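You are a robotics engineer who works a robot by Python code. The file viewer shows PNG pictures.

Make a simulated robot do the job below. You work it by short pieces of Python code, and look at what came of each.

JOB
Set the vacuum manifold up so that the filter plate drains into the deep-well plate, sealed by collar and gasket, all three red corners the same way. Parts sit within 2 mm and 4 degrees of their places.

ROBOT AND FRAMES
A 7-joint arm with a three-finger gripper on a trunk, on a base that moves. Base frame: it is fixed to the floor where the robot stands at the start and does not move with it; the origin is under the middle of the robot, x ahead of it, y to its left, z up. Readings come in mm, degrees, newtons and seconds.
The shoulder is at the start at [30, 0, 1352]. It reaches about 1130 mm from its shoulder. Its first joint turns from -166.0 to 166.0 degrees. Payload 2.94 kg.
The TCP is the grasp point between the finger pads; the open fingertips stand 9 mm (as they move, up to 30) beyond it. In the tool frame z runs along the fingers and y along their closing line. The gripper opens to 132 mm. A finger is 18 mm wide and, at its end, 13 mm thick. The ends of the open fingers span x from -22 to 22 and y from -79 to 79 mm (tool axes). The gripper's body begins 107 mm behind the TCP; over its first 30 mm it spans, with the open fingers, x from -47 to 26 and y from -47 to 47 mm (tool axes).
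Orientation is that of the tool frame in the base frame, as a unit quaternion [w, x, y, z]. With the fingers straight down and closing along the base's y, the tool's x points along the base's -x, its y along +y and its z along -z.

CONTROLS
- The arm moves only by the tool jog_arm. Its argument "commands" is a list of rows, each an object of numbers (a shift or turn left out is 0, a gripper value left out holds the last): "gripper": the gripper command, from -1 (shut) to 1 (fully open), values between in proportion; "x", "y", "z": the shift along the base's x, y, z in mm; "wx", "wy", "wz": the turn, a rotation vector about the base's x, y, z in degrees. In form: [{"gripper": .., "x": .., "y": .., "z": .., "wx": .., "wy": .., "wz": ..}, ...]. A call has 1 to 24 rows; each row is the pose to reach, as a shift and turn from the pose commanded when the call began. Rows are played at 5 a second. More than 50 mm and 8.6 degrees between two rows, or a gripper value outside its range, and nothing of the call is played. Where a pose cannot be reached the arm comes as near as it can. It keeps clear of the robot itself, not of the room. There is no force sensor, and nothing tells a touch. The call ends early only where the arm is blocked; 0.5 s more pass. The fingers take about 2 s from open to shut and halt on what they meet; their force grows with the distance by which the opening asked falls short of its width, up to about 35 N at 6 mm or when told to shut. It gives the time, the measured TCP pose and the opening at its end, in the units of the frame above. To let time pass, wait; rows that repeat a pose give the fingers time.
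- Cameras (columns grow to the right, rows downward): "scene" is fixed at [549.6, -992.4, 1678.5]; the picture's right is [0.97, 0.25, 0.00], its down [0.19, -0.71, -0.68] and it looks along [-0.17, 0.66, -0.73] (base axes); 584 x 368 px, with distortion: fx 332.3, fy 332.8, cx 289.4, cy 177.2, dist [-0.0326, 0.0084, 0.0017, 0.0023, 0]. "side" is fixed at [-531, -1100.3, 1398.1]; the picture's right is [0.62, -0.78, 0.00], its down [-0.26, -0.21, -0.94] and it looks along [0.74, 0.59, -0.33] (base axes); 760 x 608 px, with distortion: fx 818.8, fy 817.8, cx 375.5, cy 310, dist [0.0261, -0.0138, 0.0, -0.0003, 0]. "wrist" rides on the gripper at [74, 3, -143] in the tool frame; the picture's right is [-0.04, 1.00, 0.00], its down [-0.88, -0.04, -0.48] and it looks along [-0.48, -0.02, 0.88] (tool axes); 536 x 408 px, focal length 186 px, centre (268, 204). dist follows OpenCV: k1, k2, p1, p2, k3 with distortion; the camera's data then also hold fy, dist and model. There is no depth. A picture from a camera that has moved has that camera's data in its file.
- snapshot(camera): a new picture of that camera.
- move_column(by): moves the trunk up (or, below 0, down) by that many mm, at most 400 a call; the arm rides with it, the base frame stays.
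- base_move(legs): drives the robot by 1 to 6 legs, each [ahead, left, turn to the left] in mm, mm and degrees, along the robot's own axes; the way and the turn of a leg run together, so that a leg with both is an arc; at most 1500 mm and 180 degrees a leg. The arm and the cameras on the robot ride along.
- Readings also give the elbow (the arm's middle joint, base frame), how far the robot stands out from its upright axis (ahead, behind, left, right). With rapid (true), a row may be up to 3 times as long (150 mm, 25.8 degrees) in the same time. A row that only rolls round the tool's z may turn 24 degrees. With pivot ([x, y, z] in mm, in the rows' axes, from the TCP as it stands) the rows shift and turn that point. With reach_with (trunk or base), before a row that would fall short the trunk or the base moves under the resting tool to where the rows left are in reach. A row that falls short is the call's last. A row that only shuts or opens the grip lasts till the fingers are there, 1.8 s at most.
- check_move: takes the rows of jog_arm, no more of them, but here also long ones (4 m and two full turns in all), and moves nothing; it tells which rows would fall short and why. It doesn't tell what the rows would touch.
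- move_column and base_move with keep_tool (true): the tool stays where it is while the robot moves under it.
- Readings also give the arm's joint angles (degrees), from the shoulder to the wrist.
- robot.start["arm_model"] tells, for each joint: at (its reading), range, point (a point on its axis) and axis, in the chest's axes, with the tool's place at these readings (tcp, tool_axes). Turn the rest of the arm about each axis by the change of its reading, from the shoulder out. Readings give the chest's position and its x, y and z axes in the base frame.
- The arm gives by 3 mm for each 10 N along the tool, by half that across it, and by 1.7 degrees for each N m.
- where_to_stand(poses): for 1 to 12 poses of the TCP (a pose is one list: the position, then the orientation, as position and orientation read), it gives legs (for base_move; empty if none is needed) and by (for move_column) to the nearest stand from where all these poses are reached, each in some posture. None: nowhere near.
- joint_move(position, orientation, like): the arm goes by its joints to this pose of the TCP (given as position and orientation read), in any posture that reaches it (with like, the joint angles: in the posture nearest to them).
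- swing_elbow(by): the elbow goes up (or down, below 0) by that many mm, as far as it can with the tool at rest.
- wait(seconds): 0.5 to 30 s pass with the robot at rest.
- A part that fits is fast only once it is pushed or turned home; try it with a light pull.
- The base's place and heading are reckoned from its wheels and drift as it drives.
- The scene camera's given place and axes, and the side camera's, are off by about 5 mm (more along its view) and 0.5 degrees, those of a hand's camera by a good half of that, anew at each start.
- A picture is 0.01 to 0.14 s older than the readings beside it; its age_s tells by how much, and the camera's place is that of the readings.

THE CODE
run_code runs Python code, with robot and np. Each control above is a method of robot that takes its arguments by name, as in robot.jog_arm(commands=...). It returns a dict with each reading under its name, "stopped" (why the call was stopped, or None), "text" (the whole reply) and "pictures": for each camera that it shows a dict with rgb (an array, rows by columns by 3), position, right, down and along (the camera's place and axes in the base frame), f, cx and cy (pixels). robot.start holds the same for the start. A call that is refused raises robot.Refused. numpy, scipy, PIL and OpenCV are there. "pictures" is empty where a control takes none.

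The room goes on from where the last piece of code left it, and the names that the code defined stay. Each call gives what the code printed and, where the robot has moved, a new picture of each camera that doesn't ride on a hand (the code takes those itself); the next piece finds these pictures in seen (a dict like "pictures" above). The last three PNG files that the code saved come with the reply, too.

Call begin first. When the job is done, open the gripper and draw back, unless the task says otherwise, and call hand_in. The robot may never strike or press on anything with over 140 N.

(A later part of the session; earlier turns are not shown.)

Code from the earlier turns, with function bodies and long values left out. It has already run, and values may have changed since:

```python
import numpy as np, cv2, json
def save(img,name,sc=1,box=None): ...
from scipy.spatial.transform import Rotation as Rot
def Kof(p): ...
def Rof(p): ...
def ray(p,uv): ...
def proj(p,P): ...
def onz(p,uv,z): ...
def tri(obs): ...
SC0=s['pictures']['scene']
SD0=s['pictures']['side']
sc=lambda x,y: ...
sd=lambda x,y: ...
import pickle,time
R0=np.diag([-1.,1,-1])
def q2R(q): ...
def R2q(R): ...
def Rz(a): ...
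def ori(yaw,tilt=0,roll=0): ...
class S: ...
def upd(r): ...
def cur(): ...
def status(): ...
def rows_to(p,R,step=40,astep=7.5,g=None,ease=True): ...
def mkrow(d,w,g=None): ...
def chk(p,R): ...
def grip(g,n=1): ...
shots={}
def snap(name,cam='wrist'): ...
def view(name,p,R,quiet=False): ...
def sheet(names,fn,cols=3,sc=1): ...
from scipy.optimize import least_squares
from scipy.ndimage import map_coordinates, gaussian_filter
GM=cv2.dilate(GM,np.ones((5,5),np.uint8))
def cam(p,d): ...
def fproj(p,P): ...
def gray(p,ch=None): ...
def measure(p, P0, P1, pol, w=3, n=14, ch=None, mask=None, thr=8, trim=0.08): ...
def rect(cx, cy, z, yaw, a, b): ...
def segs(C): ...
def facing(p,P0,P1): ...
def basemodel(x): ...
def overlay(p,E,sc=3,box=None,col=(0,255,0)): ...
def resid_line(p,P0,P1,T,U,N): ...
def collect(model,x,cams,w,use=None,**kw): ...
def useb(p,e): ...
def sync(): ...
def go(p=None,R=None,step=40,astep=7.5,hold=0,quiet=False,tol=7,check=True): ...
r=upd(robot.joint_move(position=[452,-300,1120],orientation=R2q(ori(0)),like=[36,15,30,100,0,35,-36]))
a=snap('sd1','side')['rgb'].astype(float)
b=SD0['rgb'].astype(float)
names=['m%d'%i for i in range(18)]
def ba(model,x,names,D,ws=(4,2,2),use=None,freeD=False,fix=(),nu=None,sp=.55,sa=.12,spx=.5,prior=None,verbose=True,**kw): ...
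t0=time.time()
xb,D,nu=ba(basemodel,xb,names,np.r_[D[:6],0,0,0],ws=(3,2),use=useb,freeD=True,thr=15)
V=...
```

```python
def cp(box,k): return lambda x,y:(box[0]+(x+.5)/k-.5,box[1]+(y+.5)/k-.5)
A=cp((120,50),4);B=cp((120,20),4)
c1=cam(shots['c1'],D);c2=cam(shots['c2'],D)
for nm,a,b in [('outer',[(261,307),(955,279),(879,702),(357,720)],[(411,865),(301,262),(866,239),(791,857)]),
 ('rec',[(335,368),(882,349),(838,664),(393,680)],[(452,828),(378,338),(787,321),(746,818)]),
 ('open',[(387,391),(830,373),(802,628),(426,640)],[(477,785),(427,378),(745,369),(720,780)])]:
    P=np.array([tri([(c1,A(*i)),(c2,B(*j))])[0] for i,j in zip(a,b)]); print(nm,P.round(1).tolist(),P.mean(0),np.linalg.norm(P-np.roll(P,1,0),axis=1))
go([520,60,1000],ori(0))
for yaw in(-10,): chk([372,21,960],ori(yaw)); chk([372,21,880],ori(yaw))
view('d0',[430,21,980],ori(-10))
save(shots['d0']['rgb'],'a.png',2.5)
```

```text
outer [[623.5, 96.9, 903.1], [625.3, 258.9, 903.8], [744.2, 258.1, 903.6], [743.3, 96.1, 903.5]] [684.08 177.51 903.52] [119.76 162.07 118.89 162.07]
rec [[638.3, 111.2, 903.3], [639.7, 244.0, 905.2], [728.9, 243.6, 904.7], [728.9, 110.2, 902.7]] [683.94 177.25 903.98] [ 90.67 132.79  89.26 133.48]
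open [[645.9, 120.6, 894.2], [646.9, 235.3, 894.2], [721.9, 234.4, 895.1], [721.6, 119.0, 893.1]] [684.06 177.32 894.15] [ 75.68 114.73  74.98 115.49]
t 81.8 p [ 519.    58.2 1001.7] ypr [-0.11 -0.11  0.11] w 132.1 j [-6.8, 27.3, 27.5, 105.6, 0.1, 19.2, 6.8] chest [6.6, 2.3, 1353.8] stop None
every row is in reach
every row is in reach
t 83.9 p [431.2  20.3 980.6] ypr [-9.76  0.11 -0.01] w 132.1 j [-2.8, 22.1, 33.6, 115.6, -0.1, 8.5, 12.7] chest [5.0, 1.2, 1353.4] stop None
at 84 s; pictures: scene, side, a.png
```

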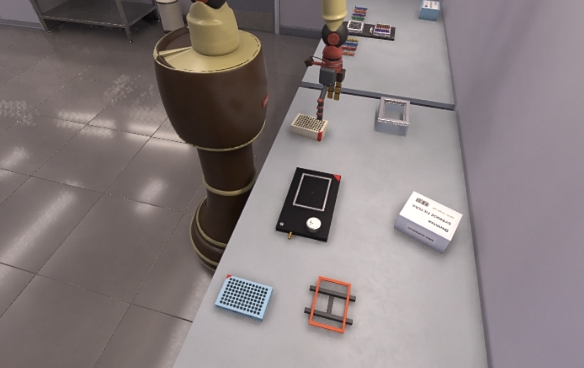

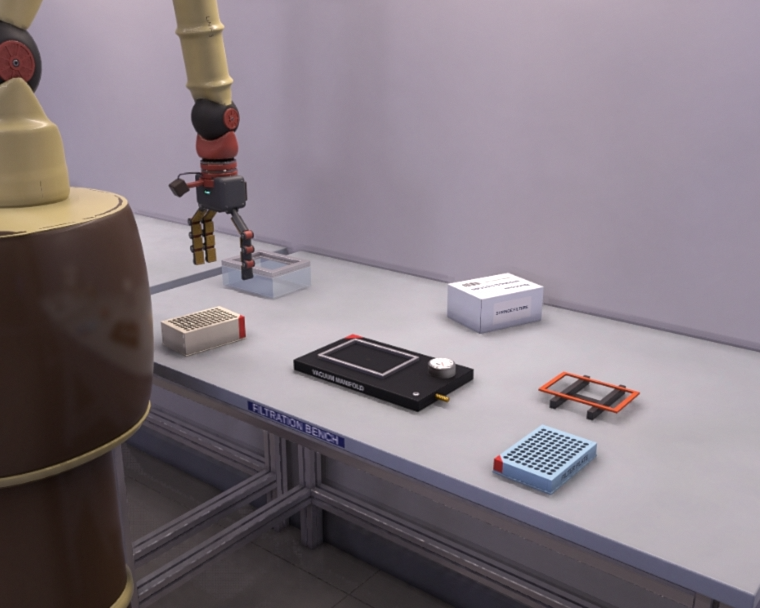

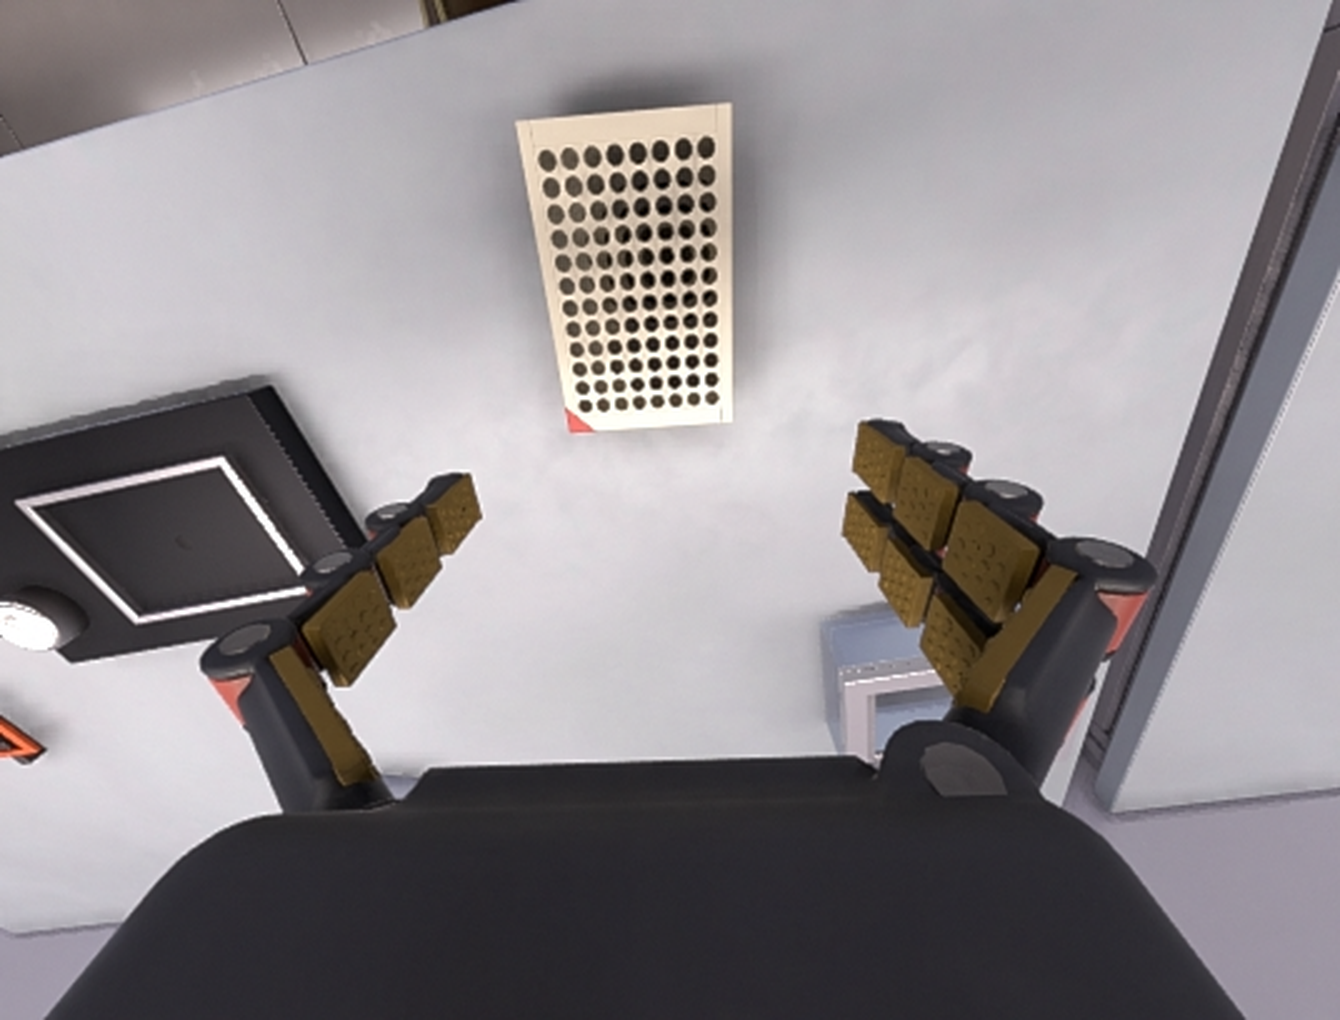

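```python
sdp=seen['side']
for uv in [(130,210),(148,260),(153,320),(152,380),(150,410),(125,450),(132,580)]:
    o,v=ray(sdp,uv); t=-(o[:2]@v[:2])/(v[:2]@v[:2]); P=o+t*v; print(uv,np.linalg.norm(P[:2]).round(),P[2].round())
for uv in [(200,325),(250,190),(300,90)]: print(onz(SC0,uv,847.5))
print(onz(cam(shots['d0'],D),(0,62),847.5),onz(cam(shots['d0'],D),(208,0),847.5))
GRID=np.array([[(i-5.5)*9,(j-3.5)*9,0] for i in range(12) for j in range(8)])
def wells(p,c,Rm,rad=3.3,iters=1,mask=None):
    # dark-blob centroids near predicted well centres
    g=gray(p); P=GRID@Rm.T+c; uv=fproj(p,P); out=[];idx=[]
    gs=np.linspace(-4.4,4.4,23); X,Y=np.meshgrid(gs,gs); m=(X**2+Y**2)<4.45**2; L=np.c_[X[m],Y[m],0*X[m]]
    for i,Pi in enumerate(P):
        u,v=uv[i]
        if not(6<u<g.shape[1]-6 and 6<v<g.shape[0]-6): continue
        if mask is not None and mask[int(v),int(u)]: continue
        Q=Pi+L@Rm.T; q=fproj(p,Q); val=map_coordinates(g,[q[:,1],q[:,0]],order=1)
        lo,hi=np.percentile(val,20),np.percentile(val,92)
        if hi-lo<40: continue
        w=np.clip(((lo*.35+hi*.65)-val)/((hi-lo)*.3),0,1)
        out.append(fproj(p,(Q*w[:,None]).sum(0)/w.sum())[0]); idx.append(i)
    return np.array(idx),np.array(out)
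def fitgrid(p,c,Rm,free6=True,n=6,mask=None,fixz=False):
    c=np.array(c,float)
    for it in range(n):
        idx,U=wells(p,c,Rm,mask=mask)
        def f(z):
            rv=z[3:6] if free6 else [0,0,z[5]]
            R=Rot.from_rotvec(rv,degrees=True).as_matrix()@Rm
            return np.r_[(fproj(p,GRID[idx]@R.T+c+z[:3]*[1,1,not fixz])-U).ravel(),z*1e-4]
        o=least_squares(f,np.zeros(6),loss='soft_l1',f_scale=.2); z=o.x
        c=c+z[:3]*[1,1,not fixz]; Rm=Rot.from_rotvec(z[3:6] if free6 else [0,0,z[5]],degrees=True).as_matrix()@Rm
    return c,Rm,len(idx),np.sqrt(np.mean(o.fun[:-6]**2))
def ypr(R): return Rot.from_matrix(R).as_euler('ZYX',degrees=True)
def initgrid(p,uvs):
    # uvs: corner wells in order (-x,-y),(-x,+y),(+x,+y),(+x,-y) of plate frame
    L=np.array([[-49.5,-31.5,0],[-49.5,31.5,0],[49.5,31.5,0],[49.5,-31.5,0]])
    P=np.array([onz(p,u,880) for u in uvs]); d=P[2]+P[3]-P[0]-P[1]
    o=least_squares(lambda z:(fproj(p,L@Rz(z[3]).T+z[:3])-uvs).ravel(),np.r_[P.mean(0),np.degrees(np.arctan2(d[1],d[0]))])
    return o.x[:3],Rz(o.x[3])
A=cp((0,0),2.5); p=cam(shots['d0'],D)
c,Rm=initgrid(p,np.array([A(546,160),A(706,147),A(712,398),A(585,406)])); print(c,ypr(Rm))
for fr in (False,True):
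    c_,R_,n,e=fitgrid(p,c,Rm,fr); print(c_,ypr(R_),n,e)
dwc,dwR,_,_=fitgrid(p,c,Rm,False)
print([ (dwR.T@(onz(p,A(*u),dwc[2])-dwc)).round(1) for u in [(516,122),(731,102),(733,421),(570,433)]])
```

```text
(130, 210) 190.0 1144.0
(148, 260) 208.0 1069.0
(153, 320) 207.0 976.0
(152, 380) 197.0 878.0
(150, 410) 190.0 827.0
(125, 450) 147.0 761.0
(132, 580) 135.0 518.0
[ 267.48 -774.65  847.5 ]
[ 243.3  -335.21  847.5 ]
[264.5  285.33 847.5 ]
[ 252.25 -261.93  847.5 ] [254.47  -1.68 847.5 ]
[370.92  23.06 894.89] [-8.34  0.    0.  ]
[370.92  23.05 893.95] [-8.4  0.   0. ] 96 0.04276613433513292
[370.91  23.05 893.93] [-8.4  -0.18 -0.12] 96 0.04130638543042173
[array([-62.1, -41.1,   0. ]), array([-62.6,  41.4,   0. ]), array([62.2, 42.1,  0. ]), array([ 63. , -41.4,   0. ])]
at 84 s; pictures: none, as the robot has not moved
```

```python
go([480,-150,1080],ori(0))
r=upd(robot.move_column(by=-100,keep_tool=True)); status()
S.cp=np.array([480,-150,1080.]); 
go([450,-300,1000],ori(0),hold=1)
ims=[];ims2=[]
for w in (132,120,100,85,60):
    g=w/66.-1; grip(g,2); snap('w%d'%w); snap('ws%d'%w,'side')
    ims.append(shots['w%d'%w]['rgb'][150:290,110:430]); ims2.append(shots['ws%d'%w]['rgb'][200:320,300:440])
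grip(1,2)
sheet(ims,'a.png',2,2.4); sheet(ims2,'b.png',3,3.5)
```

```text
t 86.4 p [ 479.1 -151.  1080.2] ypr [-0.11  0.11 -0.23] w 132.1 j [18.5, 17.4, 25.4, 110.9, -0.5, 26.2, -18.0] chest [5.5, -0.5, 1354.4] stop None
t 88.7 p [ 478.8 -150.9 1079.9] ypr [-0.11  0.11 -0.23] w 132.1 j [18.5, 8.3, 22.2, 111.2, -0.3, 38.2, -18.2] chest [5.1, -0.8, 1256.6] stop None
t 90.4 p [ 449.4 -299.3 1001.5] ypr [-0.11  0.11 -0.23] w 132.1 j [35.6, 18.8, 25.4, 103.7, -0.3, 31.9, -35.4] chest [4.4, -1.9, 1256.1] stop None
t 90.9 p [ 449.3 -301.7 1000.7] ypr [-0.11  0.11 -0.23] w 132.1 j [35.6, 18.8, 25.4, 103.7, -0.4, 31.9, -35.3] chest [4.9, -1.6, 1255.2] stop None
t 92.1 p [ 449.8 -300.2 1000.6] ypr [-0.11  0.23 -0.11] w 120.3 j [35.7, 18.9, 25.4, 103.7, -0.4, 31.9, -35.3] chest [4.9, -1.6, 1255.2] stop None
t 93.1 p [ 449.6 -300.5 1000.9] ypr [-0.11 -0.23  0.11] w 100.3 j [35.9, 18.7, 25.5, 103.8, 0.4, 31.6, -36.2] chest [5.0, -1.6, 1255.2] stop None
t 94.1 p [ 449.2 -300.3  999.6] ypr [-0.11 -0.11  0.11] w 84.6 j [35.9, 18.7, 25.5, 103.9, 0.4, 31.7, -36.2] chest [4.9, -1.6, 1255.2] stop None
t 95.3 p [ 450.8 -301.3 1000.1] ypr [-0.11 -0.11  0.23] w 60.1 j [35.9, 18.8, 25.5, 103.7, 0.4, 31.8, -36.2] chest [4.9, -1.6, 1255.2] stop None
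t 97.1 p [ 450.3 -301.2 1000.2] ypr [0.   0.11 0.  ] w 131.5 j [35.8, 18.7, 25.5, 103.8, -0.1, 31.7, -35.6] chest [5.0, -1.6, 1255.2] stop None
at 97 s; pictures: scene, side, a.png, b.png
```

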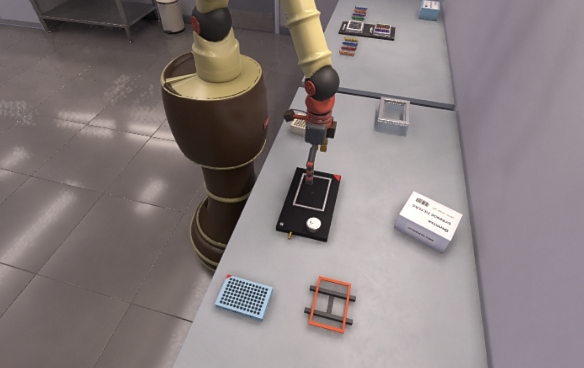

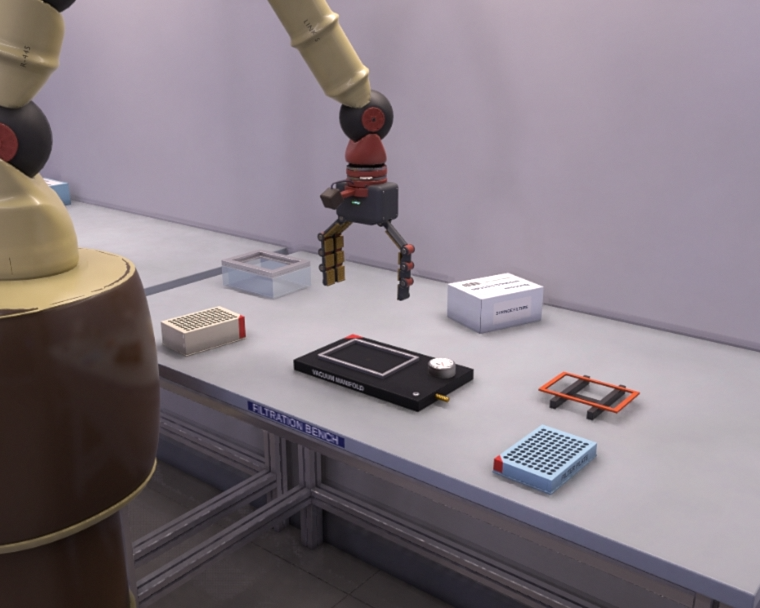

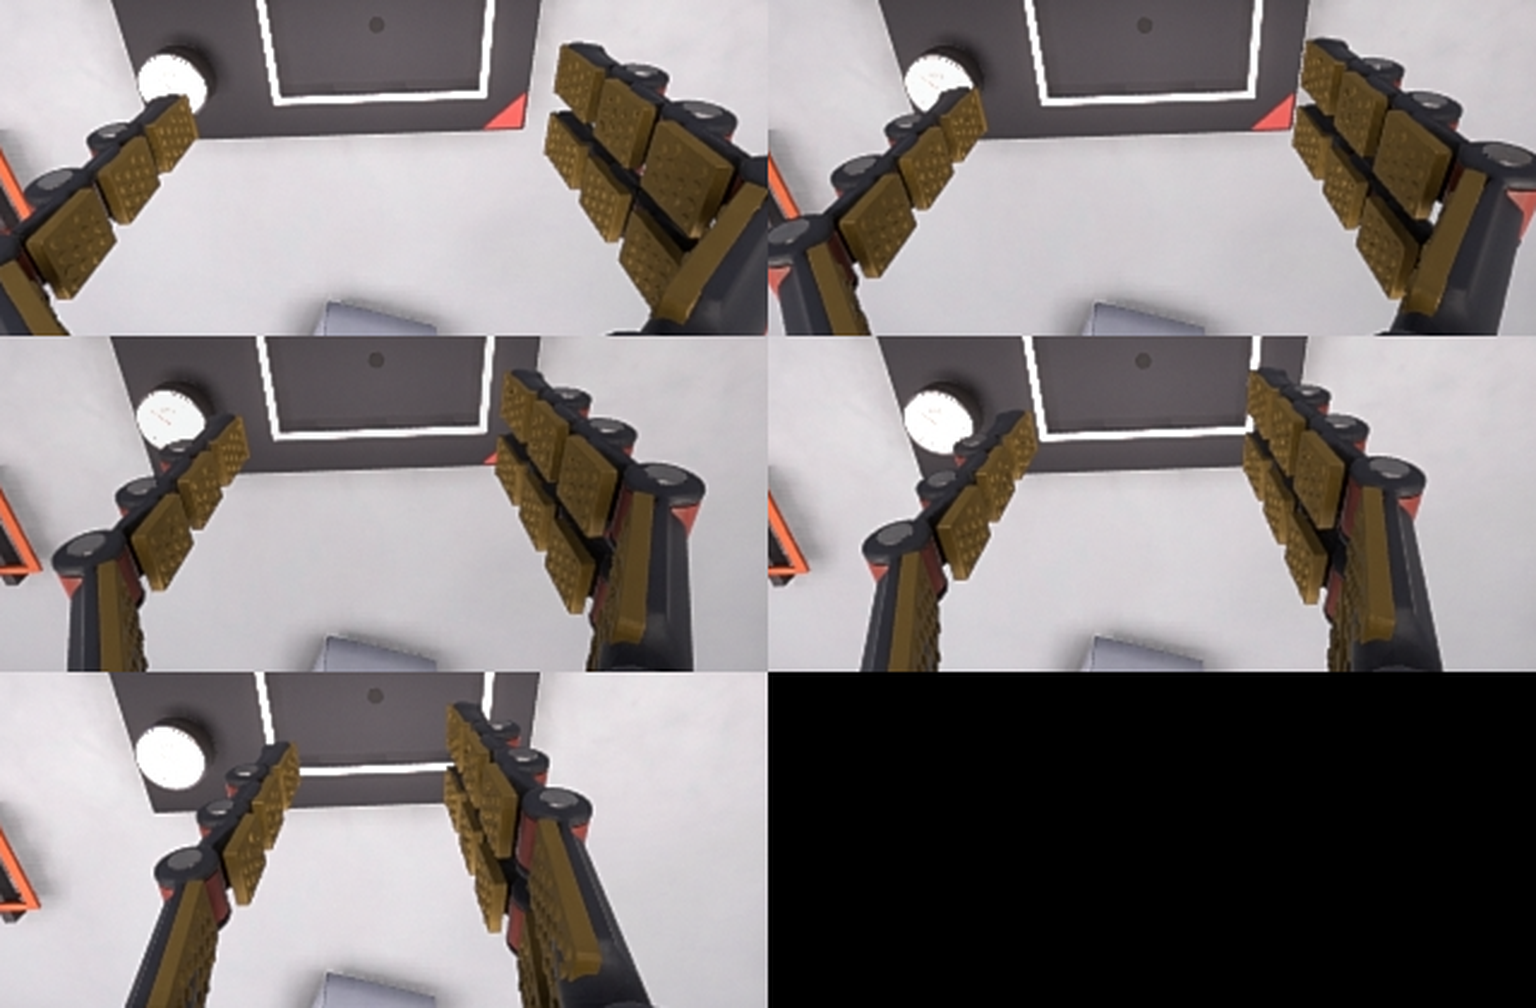

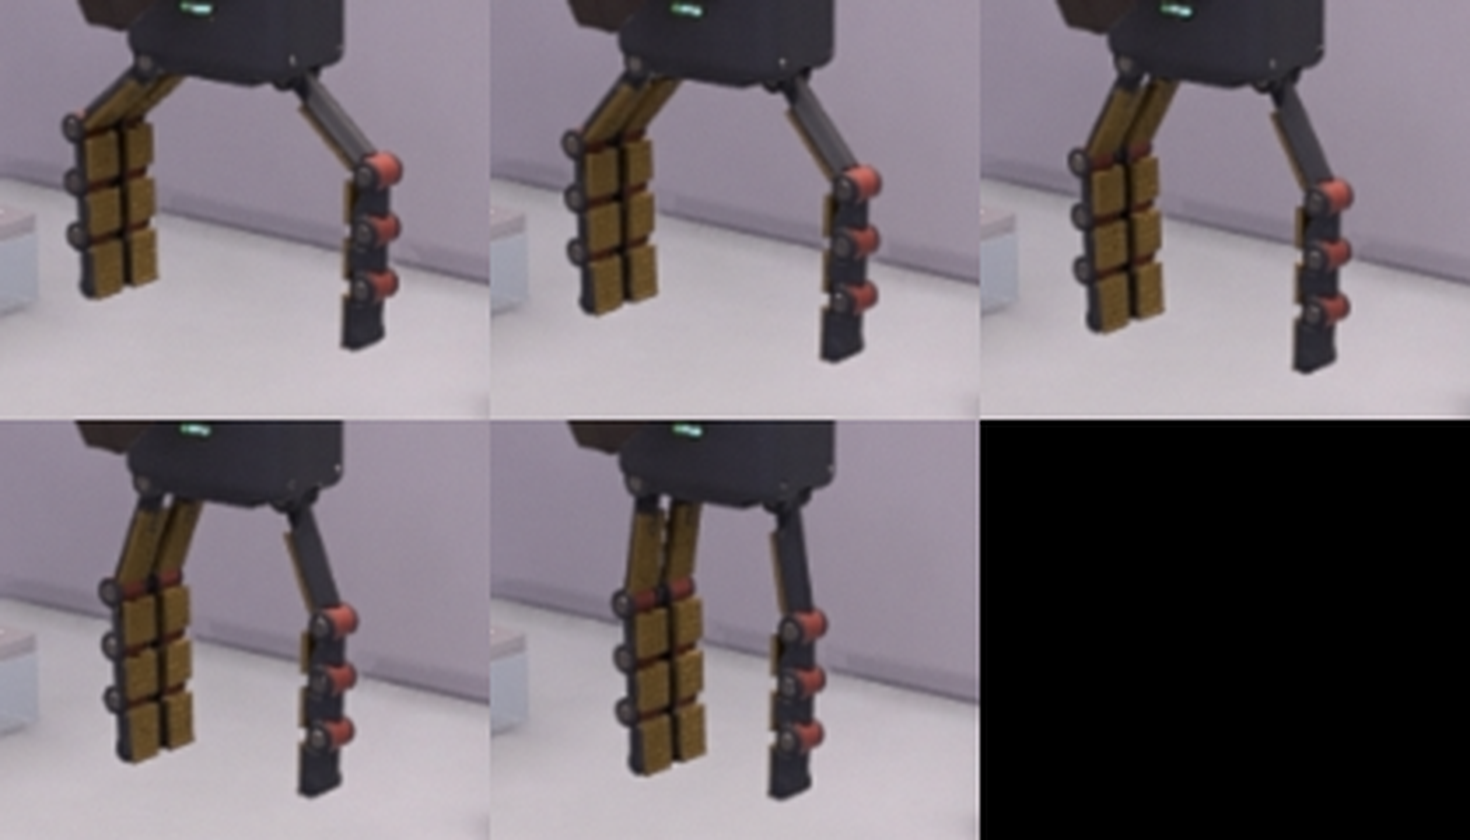

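```python
go([570,-637,1000],ori(0))
V=[('g0',[570,-637,950],ori(0)),('g1',[570,-637,905],ori(0)),('g2',[510,-637,915],ori(0)),('g3',[570,-637,905],ori(-90)),('g4',[570,-580,915],ori(-90)),('g5',[570,-637,905],ori(60)),
('f0',[357,-674,950],ori(0)),('f1',[357,-674,910],ori(0)),('f2',[357,-620,915],ori(-90)),('f3',[357,-674,915],ori(-90))]
for n,p,R in V:
    if n=='f0': go(S.cp+[0,0,45],quiet=True)
    view(n,p,R)
save(shots['g2']['rgb'],'a.png',5,(150,130,400,290))
save(shots['g3']['rgb'],'b.png',4.5,(140,50,400,280))
sheet(['g0','g1','g4','g5','f0','f1','f2','f3'],'c.png',3,.9)
```

```text
t 100.2 p [ 571.4 -639.6  997.8] ypr [0.   0.11 0.  ] w 131.5 j [49.8, 66.5, 3.3, 41.6, -0.1, 68.2, -49.7] chest [6.5, -6.6, 1255.1] stop None
t 102.5 p [ 569.3 -637.6  950.8] ypr [0.   0.11 0.  ] w 131.5 j [49.8, 69.0, 4.6, 41.1, -0.1, 64.9, -49.7] chest [6.6, -6.7, 1255.1] stop None
t 104.0 p [ 569.  -636.6  907.8] ypr [0.   0.11 0.  ] w 131.5 j [49.8, 72.4, 5.3, 39.4, -0.1, 62.5, -49.7] chest [6.6, -6.7, 1255.1] stop None
t 106.2 p [ 509.4 -638.2  914.8] ypr [0.   0.11 0.  ] w 131.5 j [53.1, 62.4, 10.9, 50.6, -0.1, 55.7, -53.1] chest [5.7, -5.8, 1255.9] stop None
t 109.5 p [ 569.6 -638.1  904.6] ypr [-89.92   0.    -0.32] w 131.5 j [49.8, 72.9, 5.5, 38.2, -0.1, 63.2, 40.2] chest [6.2, -5.5, 1256.4] stop None
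t 111.1 p [ 569.8 -581.9  915. ] ypr [-89.92   0.    -0.32] w 131.5 j [47.2, 61.4, 12.0, 51.0, -0.1, 55.5, 42.8] chest [5.5, -5.5, 1254.6] stop None
t 116.0 p [ 570.  -637.9  904.9] ypr [60.   -0.07  0.36] w 131.5 j [49.8, 72.8, 6.0, 37.5, -0.1, 63.7, -109.7] chest [5.4, -5.9, 1254.6] stop None
t 121.0 p [ 355.7 -675.4  949.8] ypr [ 0.11 -0.11 -0.  ] w 131.5 j [64.3, 50.7, 17.4, 61.2, 0.1, 50.3, -64.6] chest [3.9, -5.0, 1264.4] stop None
t 122.9 p [ 357.6 -675.1  909.7] ypr [ 0.11 -0.11 -0.  ] w 131.5 j [64.3, 54.0, 18.1, 59.6, 0.1, 47.9, -64.6] chest [4.0, -5.1, 1264.4] stop None
t 126.5 p [ 356.5 -619.8  915.4] ypr [-90.08  -0.16  -0.32] w 131.5 j [62.2, 46.0, 22.8, 68.4, -0.3, 42.6, 28.0] chest [4.0, -4.5, 1264.4] stop None
t 128.2 p [ 355.6 -675.7  914.4] ypr [-90.08  -0.16  -0.32] w 131.5 j [64.2, 53.4, 18.5, 59.2, -0.3, 48.6, 25.9] chest [4.0, -4.9, 1264.4] stop None
at 128 s; pictures: scene, side, a.png, b.png, c.png
```

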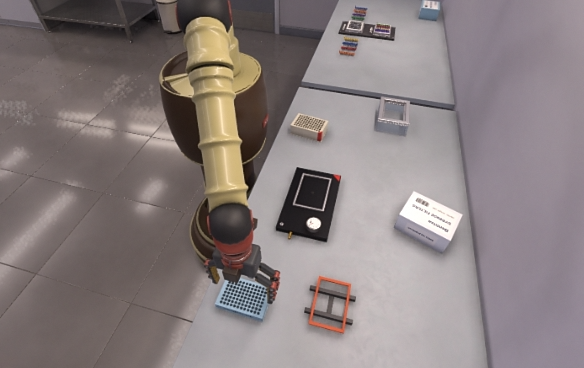

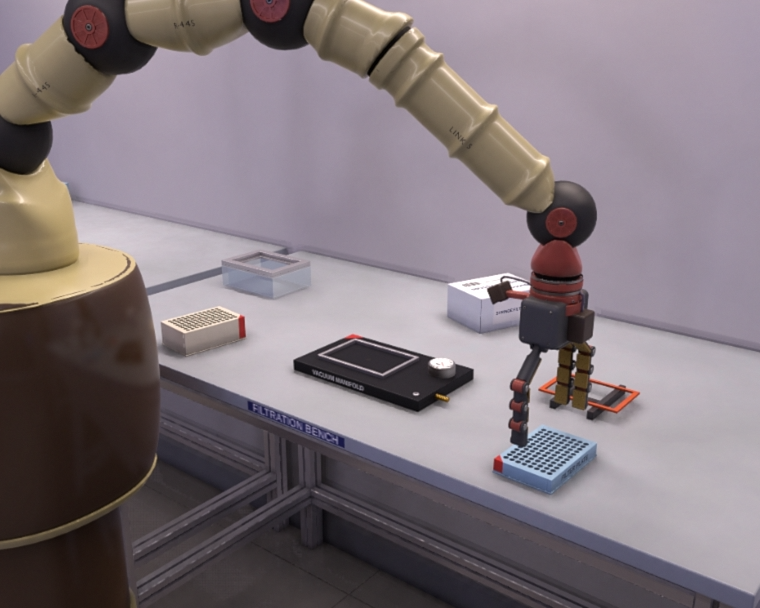

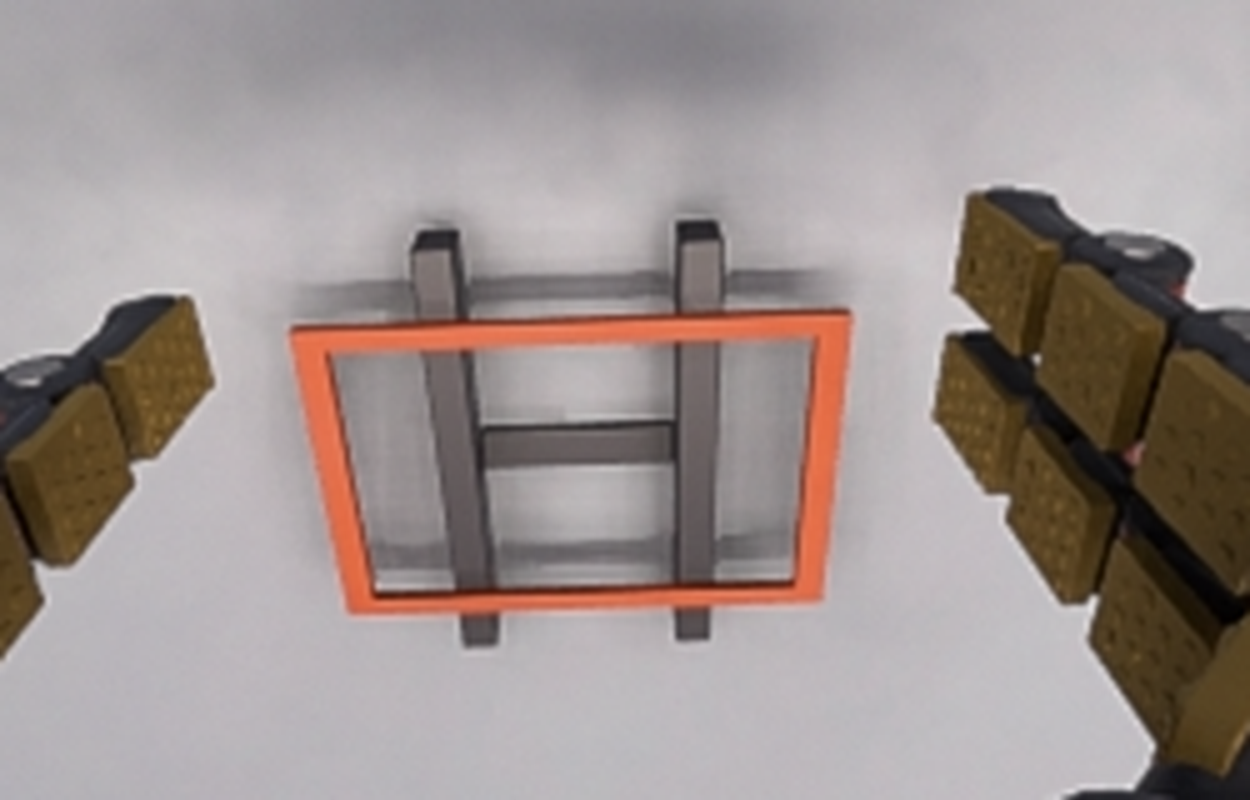

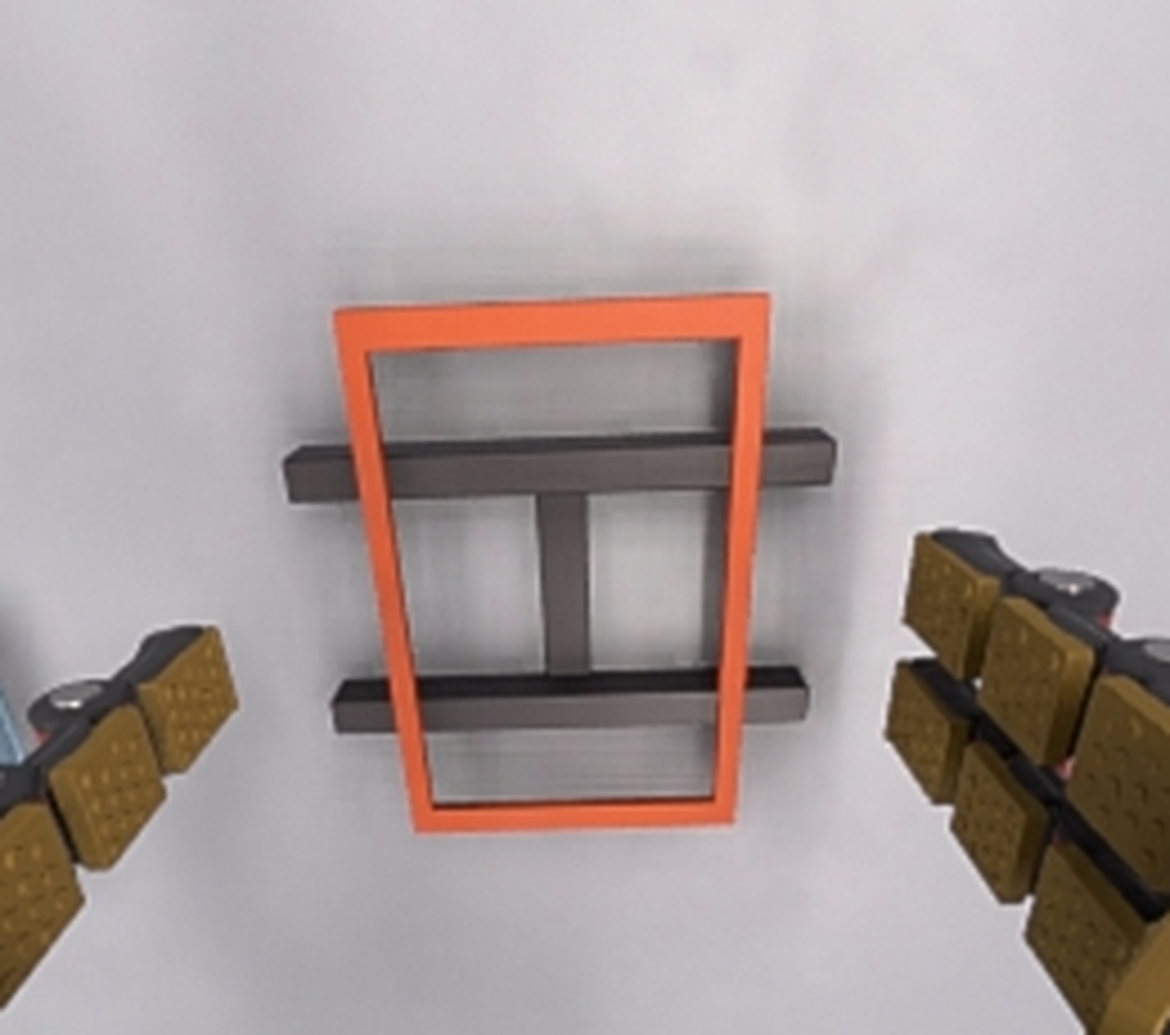

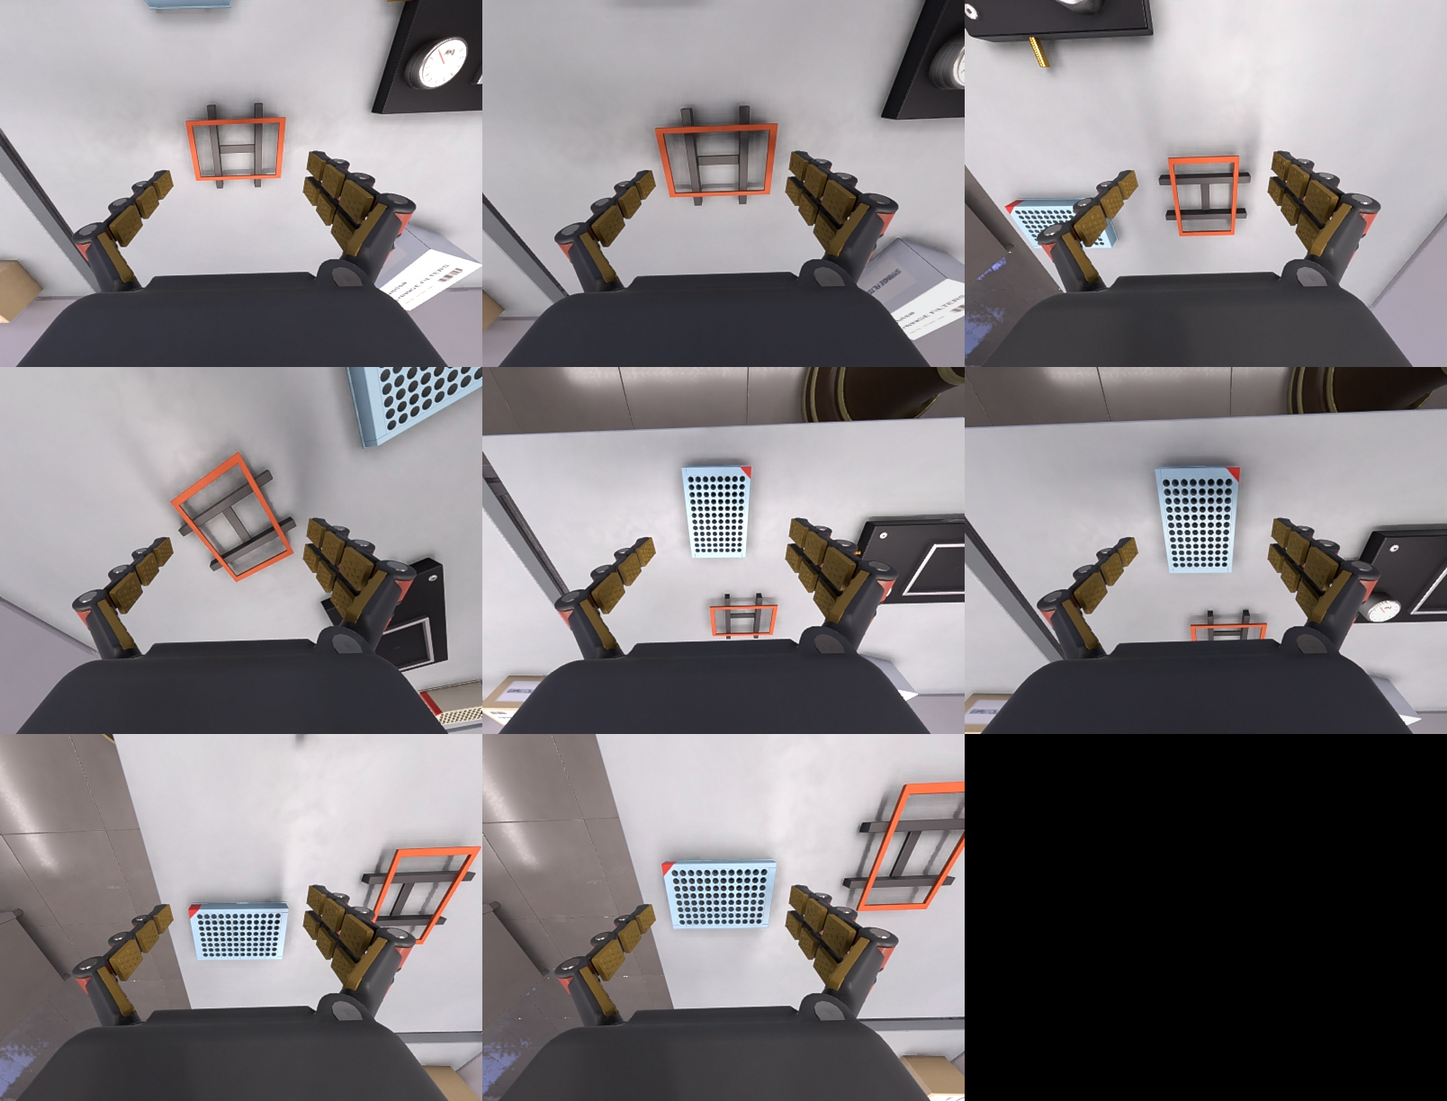

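```python
A=cp((150,130),5);B=cp((140,50),4.5)
a_=cam(shots['g2'],D);b_=cam(shots['g3'],D)
for nm,a,b in [('outer',[(291,331),(851,315),(822,602),(350,614)],[(415,832),(334,312),(770,294),(734,823)]),
 ('rails in',[(458,248),(678,240),(676,640),(498,644)],[(333,702),(291,502),(833,483),(808,687)])]:
    P=np.array([tri([(a_,A(*i)),(b_,B(*j))])[0] for i,j in zip(a,b)]); print(nm,P.round(1).tolist(),P.mean(0),np.linalg.norm(P-np.roll(P,1,0),axis=1))
RED=dict(ch=[1,-.5,-.5])
def gaskmodel(x):
    cx,cy,yaw,z,ao,bo,ai,bi,th=x
    return [(a,b,-1,'o',RED) for a,b in segs(rect(cx,cy,z,yaw,ao,bo))]+[(a,b,1,'i',RED) for a,b in segs(rect(cx,cy,z,yaw,ai,bi))]+[(a,b,-1,'ob',RED) for a,b in segs(rect(cx,cy,z-th,yaw,ao,bo))]
def useg(p,e):
    f=facing(p,e[0],e[1])
    return (e[3]=='o' and f<0) or (e[3]=='i' and f>0) or (e[3]=='ob' and f>0) or (e[3]=='i' and f>-25)
P=np.array([tri([(a_,A(*i)),(b_,B(*j))])[0] for i,j in zip([(291,331),(851,315),(822,602),(350,614)],[(415,832),(334,312),(770,294),(734,823)])]).mean(0)
xg,_,nu=ba(gaskmodel,[P[0],P[1],0,P[2],85,127,74,112,3],['g0','g1','g2','g3','g4','g5','f2','f3'],D,ws=(3,2),use=useg,thr=12,prior={8:(3,2)})
print(nu)
for n,uv in [('f0',None),('f1',None),('f2',None),('f3',None)]:
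    p=cam(shots[n],D)
    best=min((fitgrid(p,[357+dx,-674+dy,870],Rz(-1),False,n=3)+(dx,dy) for dx in(0,) for dy in (0,)),key=lambda t:t[3]); print(n,best[0],ypr(best[1]),best[2:])
p=cam(shots['f1'],D); im=cv2.resize(p['rgb'],None,fx=4,fy=4,interpolation=cv2.INTER_CUBIC)
c,Rm,_,_=fitgrid(p,[357,-674,870],Rz(-1),False)
for u in fproj(p,GRID@Rm.T+c): cv2.circle(im,tuple(np.round((u+.5)*4-.5).astype(int).tolist()),2,(255,0,0),-1)
save(im[380:1000,760:1360],'a.png',1.5)
save(shots['f2']['rgb'],'b.png',7,(190,170,350,270))
```

```text
outer [[526.6, -702.4, 868.3], [527.9, -576.7, 868.0], [612.2, -576.8, 868.0], [611.3, -703.2, 867.8]] [ 569.52 -639.79  868.03] [ 84.72 125.78  84.32 126.43]
rails in [[510.3, -664.0, 864.2], [510.3, -614.8, 863.4], [629.7, -615.3, 862.5], [628.5, -665.4, 863.3]] [ 569.68 -639.85  863.35] [118.16  49.2  119.44  50.17]
n 554 med 0.084 
x [ 569.93 -639.75   -0.39  867.3    85.56  127.48   74.02  112.03    1.41] 
sd [0.34 0.27 0.07 0.56 0.26 0.34 0.25 0.32 0.24] 
D [ 2.21  0.22  2.04  0.14 -0.19 -0.02 -0.38 -0.41  0.  ]
[[ 0.11 -0.04  0.24 -0.02 -0.03 -0.01]
 [-0.2   0.45  0.13  0.06  0.04  0.02]
 [ 0.14 -0.13 -0.63  0.01 -0.02  0.  ]
 [ 0.32 -0.32  0.05 -0.07 -0.05 -0.01]
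 [ 0.29  0.43  0.31  0.03 -0.06  0.02]
 [ 0.55 -0.28 -0.08 -0.04 -0.09 -0.  ]
 [ 0.19  0.14  0.    0.03 -0.01 -0.01]
 [-0.29 -0.33 -0.07 -0.07  0.03  0.03]]
f0 [ 354.8  -671.83  869.82] [0.19 0.   0.  ] (87, np.float64(0.41648998466943876), 0, 0)
f1 [ 354.85 -673.12  869.52] [0.44 0.   0.  ] (92, np.float64(0.6792545053938345), 0, 0)
f2 [ 354.56 -677.04  869.14] [-0.75  0.    0.  ] (96, np.float64(0.24994610860160685), 0, 0)
f3 [ 355.29 -671.15  869.94] [-0.75  0.    0.  ] (89, np.float64(0.28316233238167127), 0, 0)
at 128 s; pictures: a.png, b.png
```

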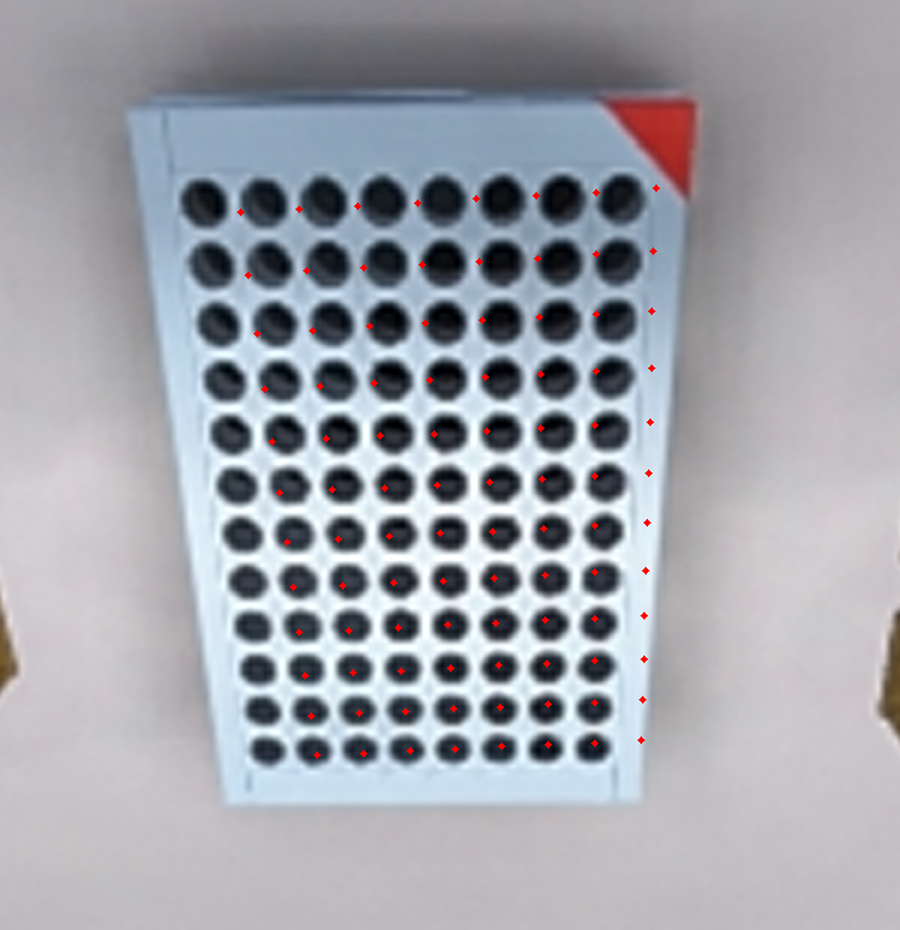

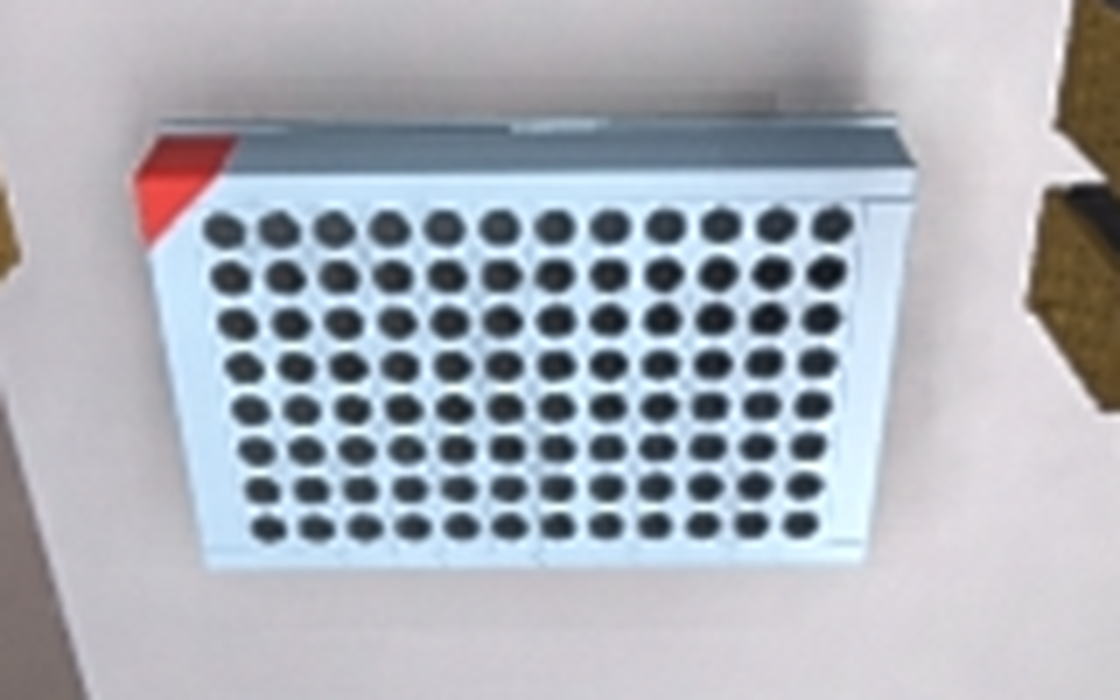

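```python
A=cp((190,95),6); p=cam(shots['f1'],D)
c,Rm=initgrid(p,np.array([A(204,202),A(620,198),A(592,748),A(267,749)])); 
fc,fR,_,_=fitgrid(p,c,Rm,False)
for n in ['f0','f1','f2','f3']:
    c_,R_,k,e=fitgrid(cam(shots[n],D),fc,fR,False); print(n,c_,ypr(R_),k,e)
go([400,-560,1020],ori(-60))
go([450,-200,1020],ori(-20))
V=[('d1',[400,20,960],ori(-8.4)),('d2',[380,22,930],ori(-8.4)),('d3',[385,60,950],ori(-70)),('d4',[385,-20,950],ori(60)),('d5',[371,23,930],ori(-8.4))]
for n,p,R in V:
    view(n,p,R)
for n in ['d0','d1','d2','d3','d4','d5']:
    c_,R_,k,e=fitgrid(cam(shots[n],D),dwc,dwR,False,mask=GM); print(n,c_,ypr(R_),k,e)
sheet(['d1','d2','d3','d4','d5'],'a.png',3,.9)
```

```text
f0 [ 354.47 -679.07  870.25] [-1.8  0.   0. ] 96 0.03725541459487848
f1 [ 354.34 -678.71  870.2 ] [-1.67  0.    0.  ] 96 0.03922925964137311
f2 [ 354.35 -678.33  869.31] [-1.75  0.    0.  ] 96 0.03706206399206704
f3 [ 355.03 -679.35  870.15] [-1.64  0.    0.  ] 96 0.037342069117313276
t 129.8 p [ 399.  -562.  1018.9] ypr [-60.1    0.1   -0.06] w 131.5 j [56.8, 33.9, 22.4, 76.1, -0.1, 47.5, 3.3] chest [3.4, -5.4, 1265.2] stop None
t 132.4 p [ 449.3 -201.8 1021. ] ypr [-19.92   0.02   0.11] w 131.5 j [25.8, 8.4, 33.8, 106.9, 0.3, 30.8, -6.1] chest [4.1, -1.6, 1265.0] stop None
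t 135.6 p [399.3  20.7 959.8] ypr [-8.38  0.35  0.09] w 131.5 j [-2.9, 4.5, 41.6, 117.0, 0.5, 17.0, 10.8] chest [4.1, 0.9, 1264.9] stop None
t 137.0 p [379.   22.3 930.7] ypr [-8.38  0.11 -0.01] w 131.5 j [-3.4, 6.8, 44.2, 117.9, 0.5, 11.0, 11.3] chest [3.7, 0.5, 1267.4] stop None
t 139.9 p [384.7  60.5 949.8] ypr [-70.05   0.09  -0.07] w 131.5 j [-9.4, 5.3, 42.5, 118.0, 0.7, 14.2, 78.7] chest [3.6, 0.9, 1267.4] stop None
t 144.6 p [384.7 -20.7 950.1] ypr [60.26  0.1   0.06] w 131.5 j [3.5, 4.4, 43.3, 118.3, 0.0, 13.9, -63.7] chest [3.5, 0.9, 1267.7] stop None
t 147.7 p [370.4  23.3 930.1] ypr [-8.38 -0.03 -0.34] w 131.5 j [-3.9, 5.5, 45.6, 118.4, -1.0, 10.5, 13.3] chest [4.0, 1.0, 1267.3] stop None
d0 [370.92  23.05 893.95] [-8.4  0.   0. ] 96 0.04276613427855122
d1 [370.92  22.03 893.55] [-8.38  0.    0.  ] 96 0.040834572945557215
d2 [371.29  22.75 894.36] [-8.47  0.    0.  ] 96 0.03344967630230921
d3 [371.19  22.66 894.81] [-8.41  0.    0.  ] 95 0.03215852543447498
d4 [370.81  21.67 893.11] [-8.48  0.    0.  ] 90 0.03636806703526944
d5 [371.52  23.09 893.59] [-8.47  0.    0.  ] 96 0.033328240747712304
at 148 s; pictures: scene, side, a.png
```

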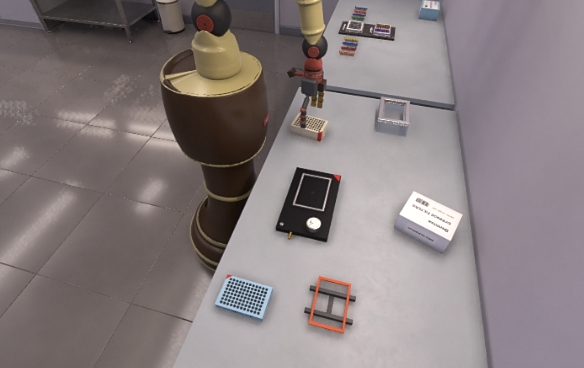

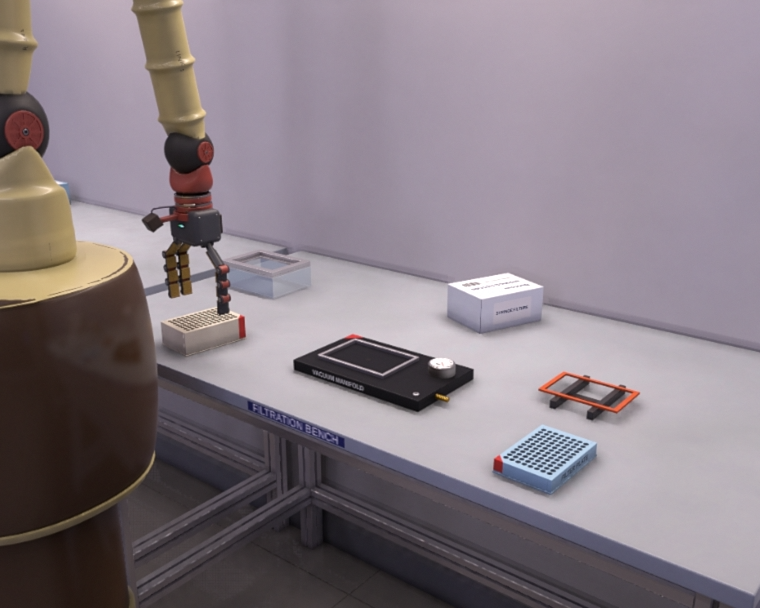

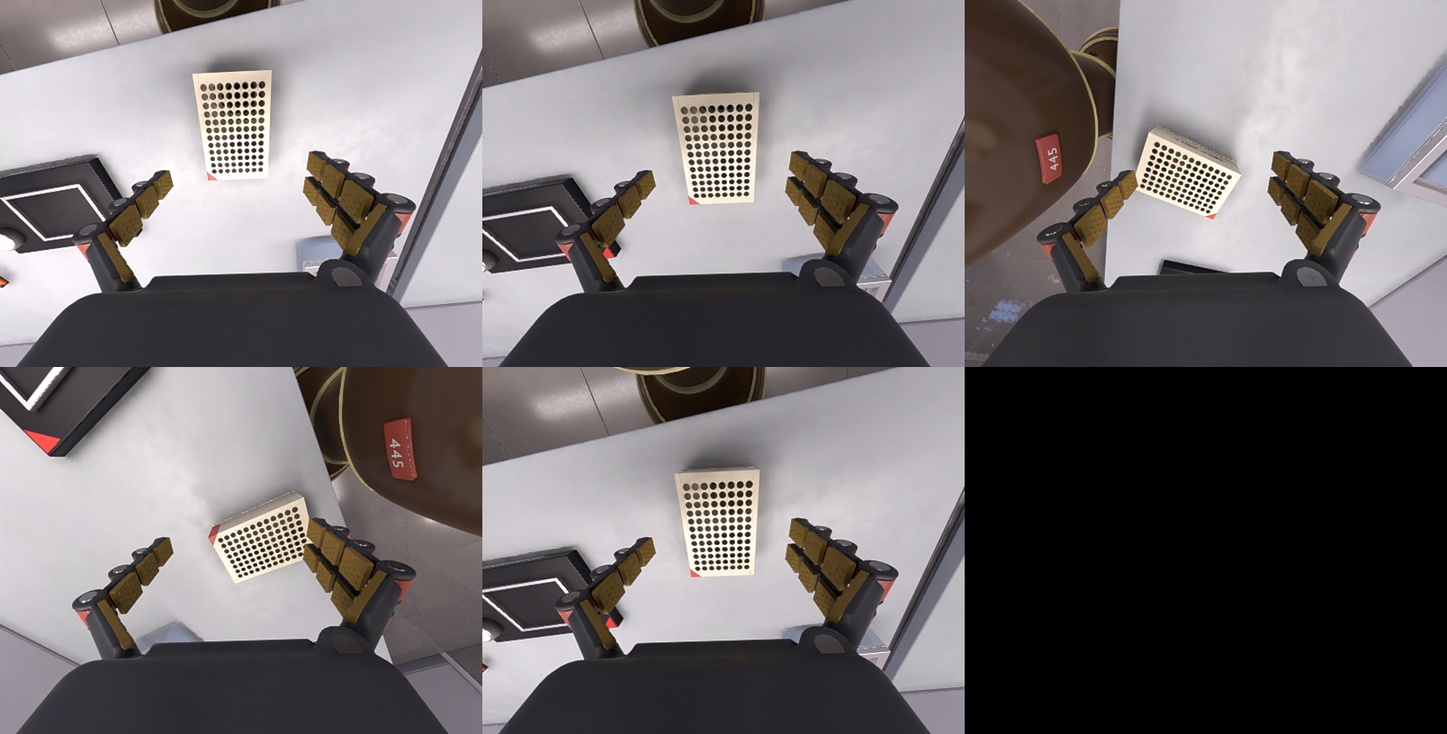

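```python
ws=[p for n,p in shots.items() if 'dist' not in p and n!='m0']
tc=np.mean([p['tR'].T@(cam(p,D)['position']-p['tcp']) for p in ws],0)
Rc=Rot.from_matrix([p['tR'].T@Rof(cam(p,D)).T for p in ws]).mean().as_matrix()
print(tc,Rc.T*100)
def toolcam(p):
    q=cam(p,D); q['position']=tc.copy(); q['right'],q['down'],q['along']=Rc.T; return q
def gw(w,n=2): return grip(w/66.-1,n)
dwc=np.array([371.1,22.5,893.9]); dwR=Rz(-8.43)
gw(104)
view('d6',[371.1,22.5,896],ori(-8.43)) if False else None
go([371.1,22.5,896],ori(-8.43),step=12,hold=2)
p=snap('d6')
def intool(p,c,R,**k):
    # c,R guesses in tool frame
    return fitgrid(toolcam(p),c,R,True,**k)
tp,tR=cur()
c_,R_,k,e=intool(p,tR.T@(dwc-tp),tR.T@dwR); print(c_,ypr(R0@R_),k,e)
save(p['rgb'],'a.png',2.5)
```

```text
[  71.87    5.68 -140.82] [[ -4.21  99.91  -0.29]
 [-87.78  -3.83 -47.75]
 [-47.72  -1.76  87.86]]
t 149.1 p [372.3  21.9 932.7] ypr [-8.38  0.09 -0.35] w 103.8 j [-3.8, 5.4, 45.5, 118.4, -1.3, 10.6, 13.5] chest [4.1, 1.0, 1267.3] stop None
t 150.3 p [371.4  21.8 895.9] ypr [-8.38  0.09 -0.35] w 103.8 j [-3.9, 9.7, 48.3, 115.4, -2.1, 6.6, 14.4] chest [4.3, 1.1, 1267.3] stop None
[-0.03 -0.65  2.25] [ 0.01 -0.16  0.31] 96 0.04578844169539284
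at 150 s; pictures: scene, side, a.png
```

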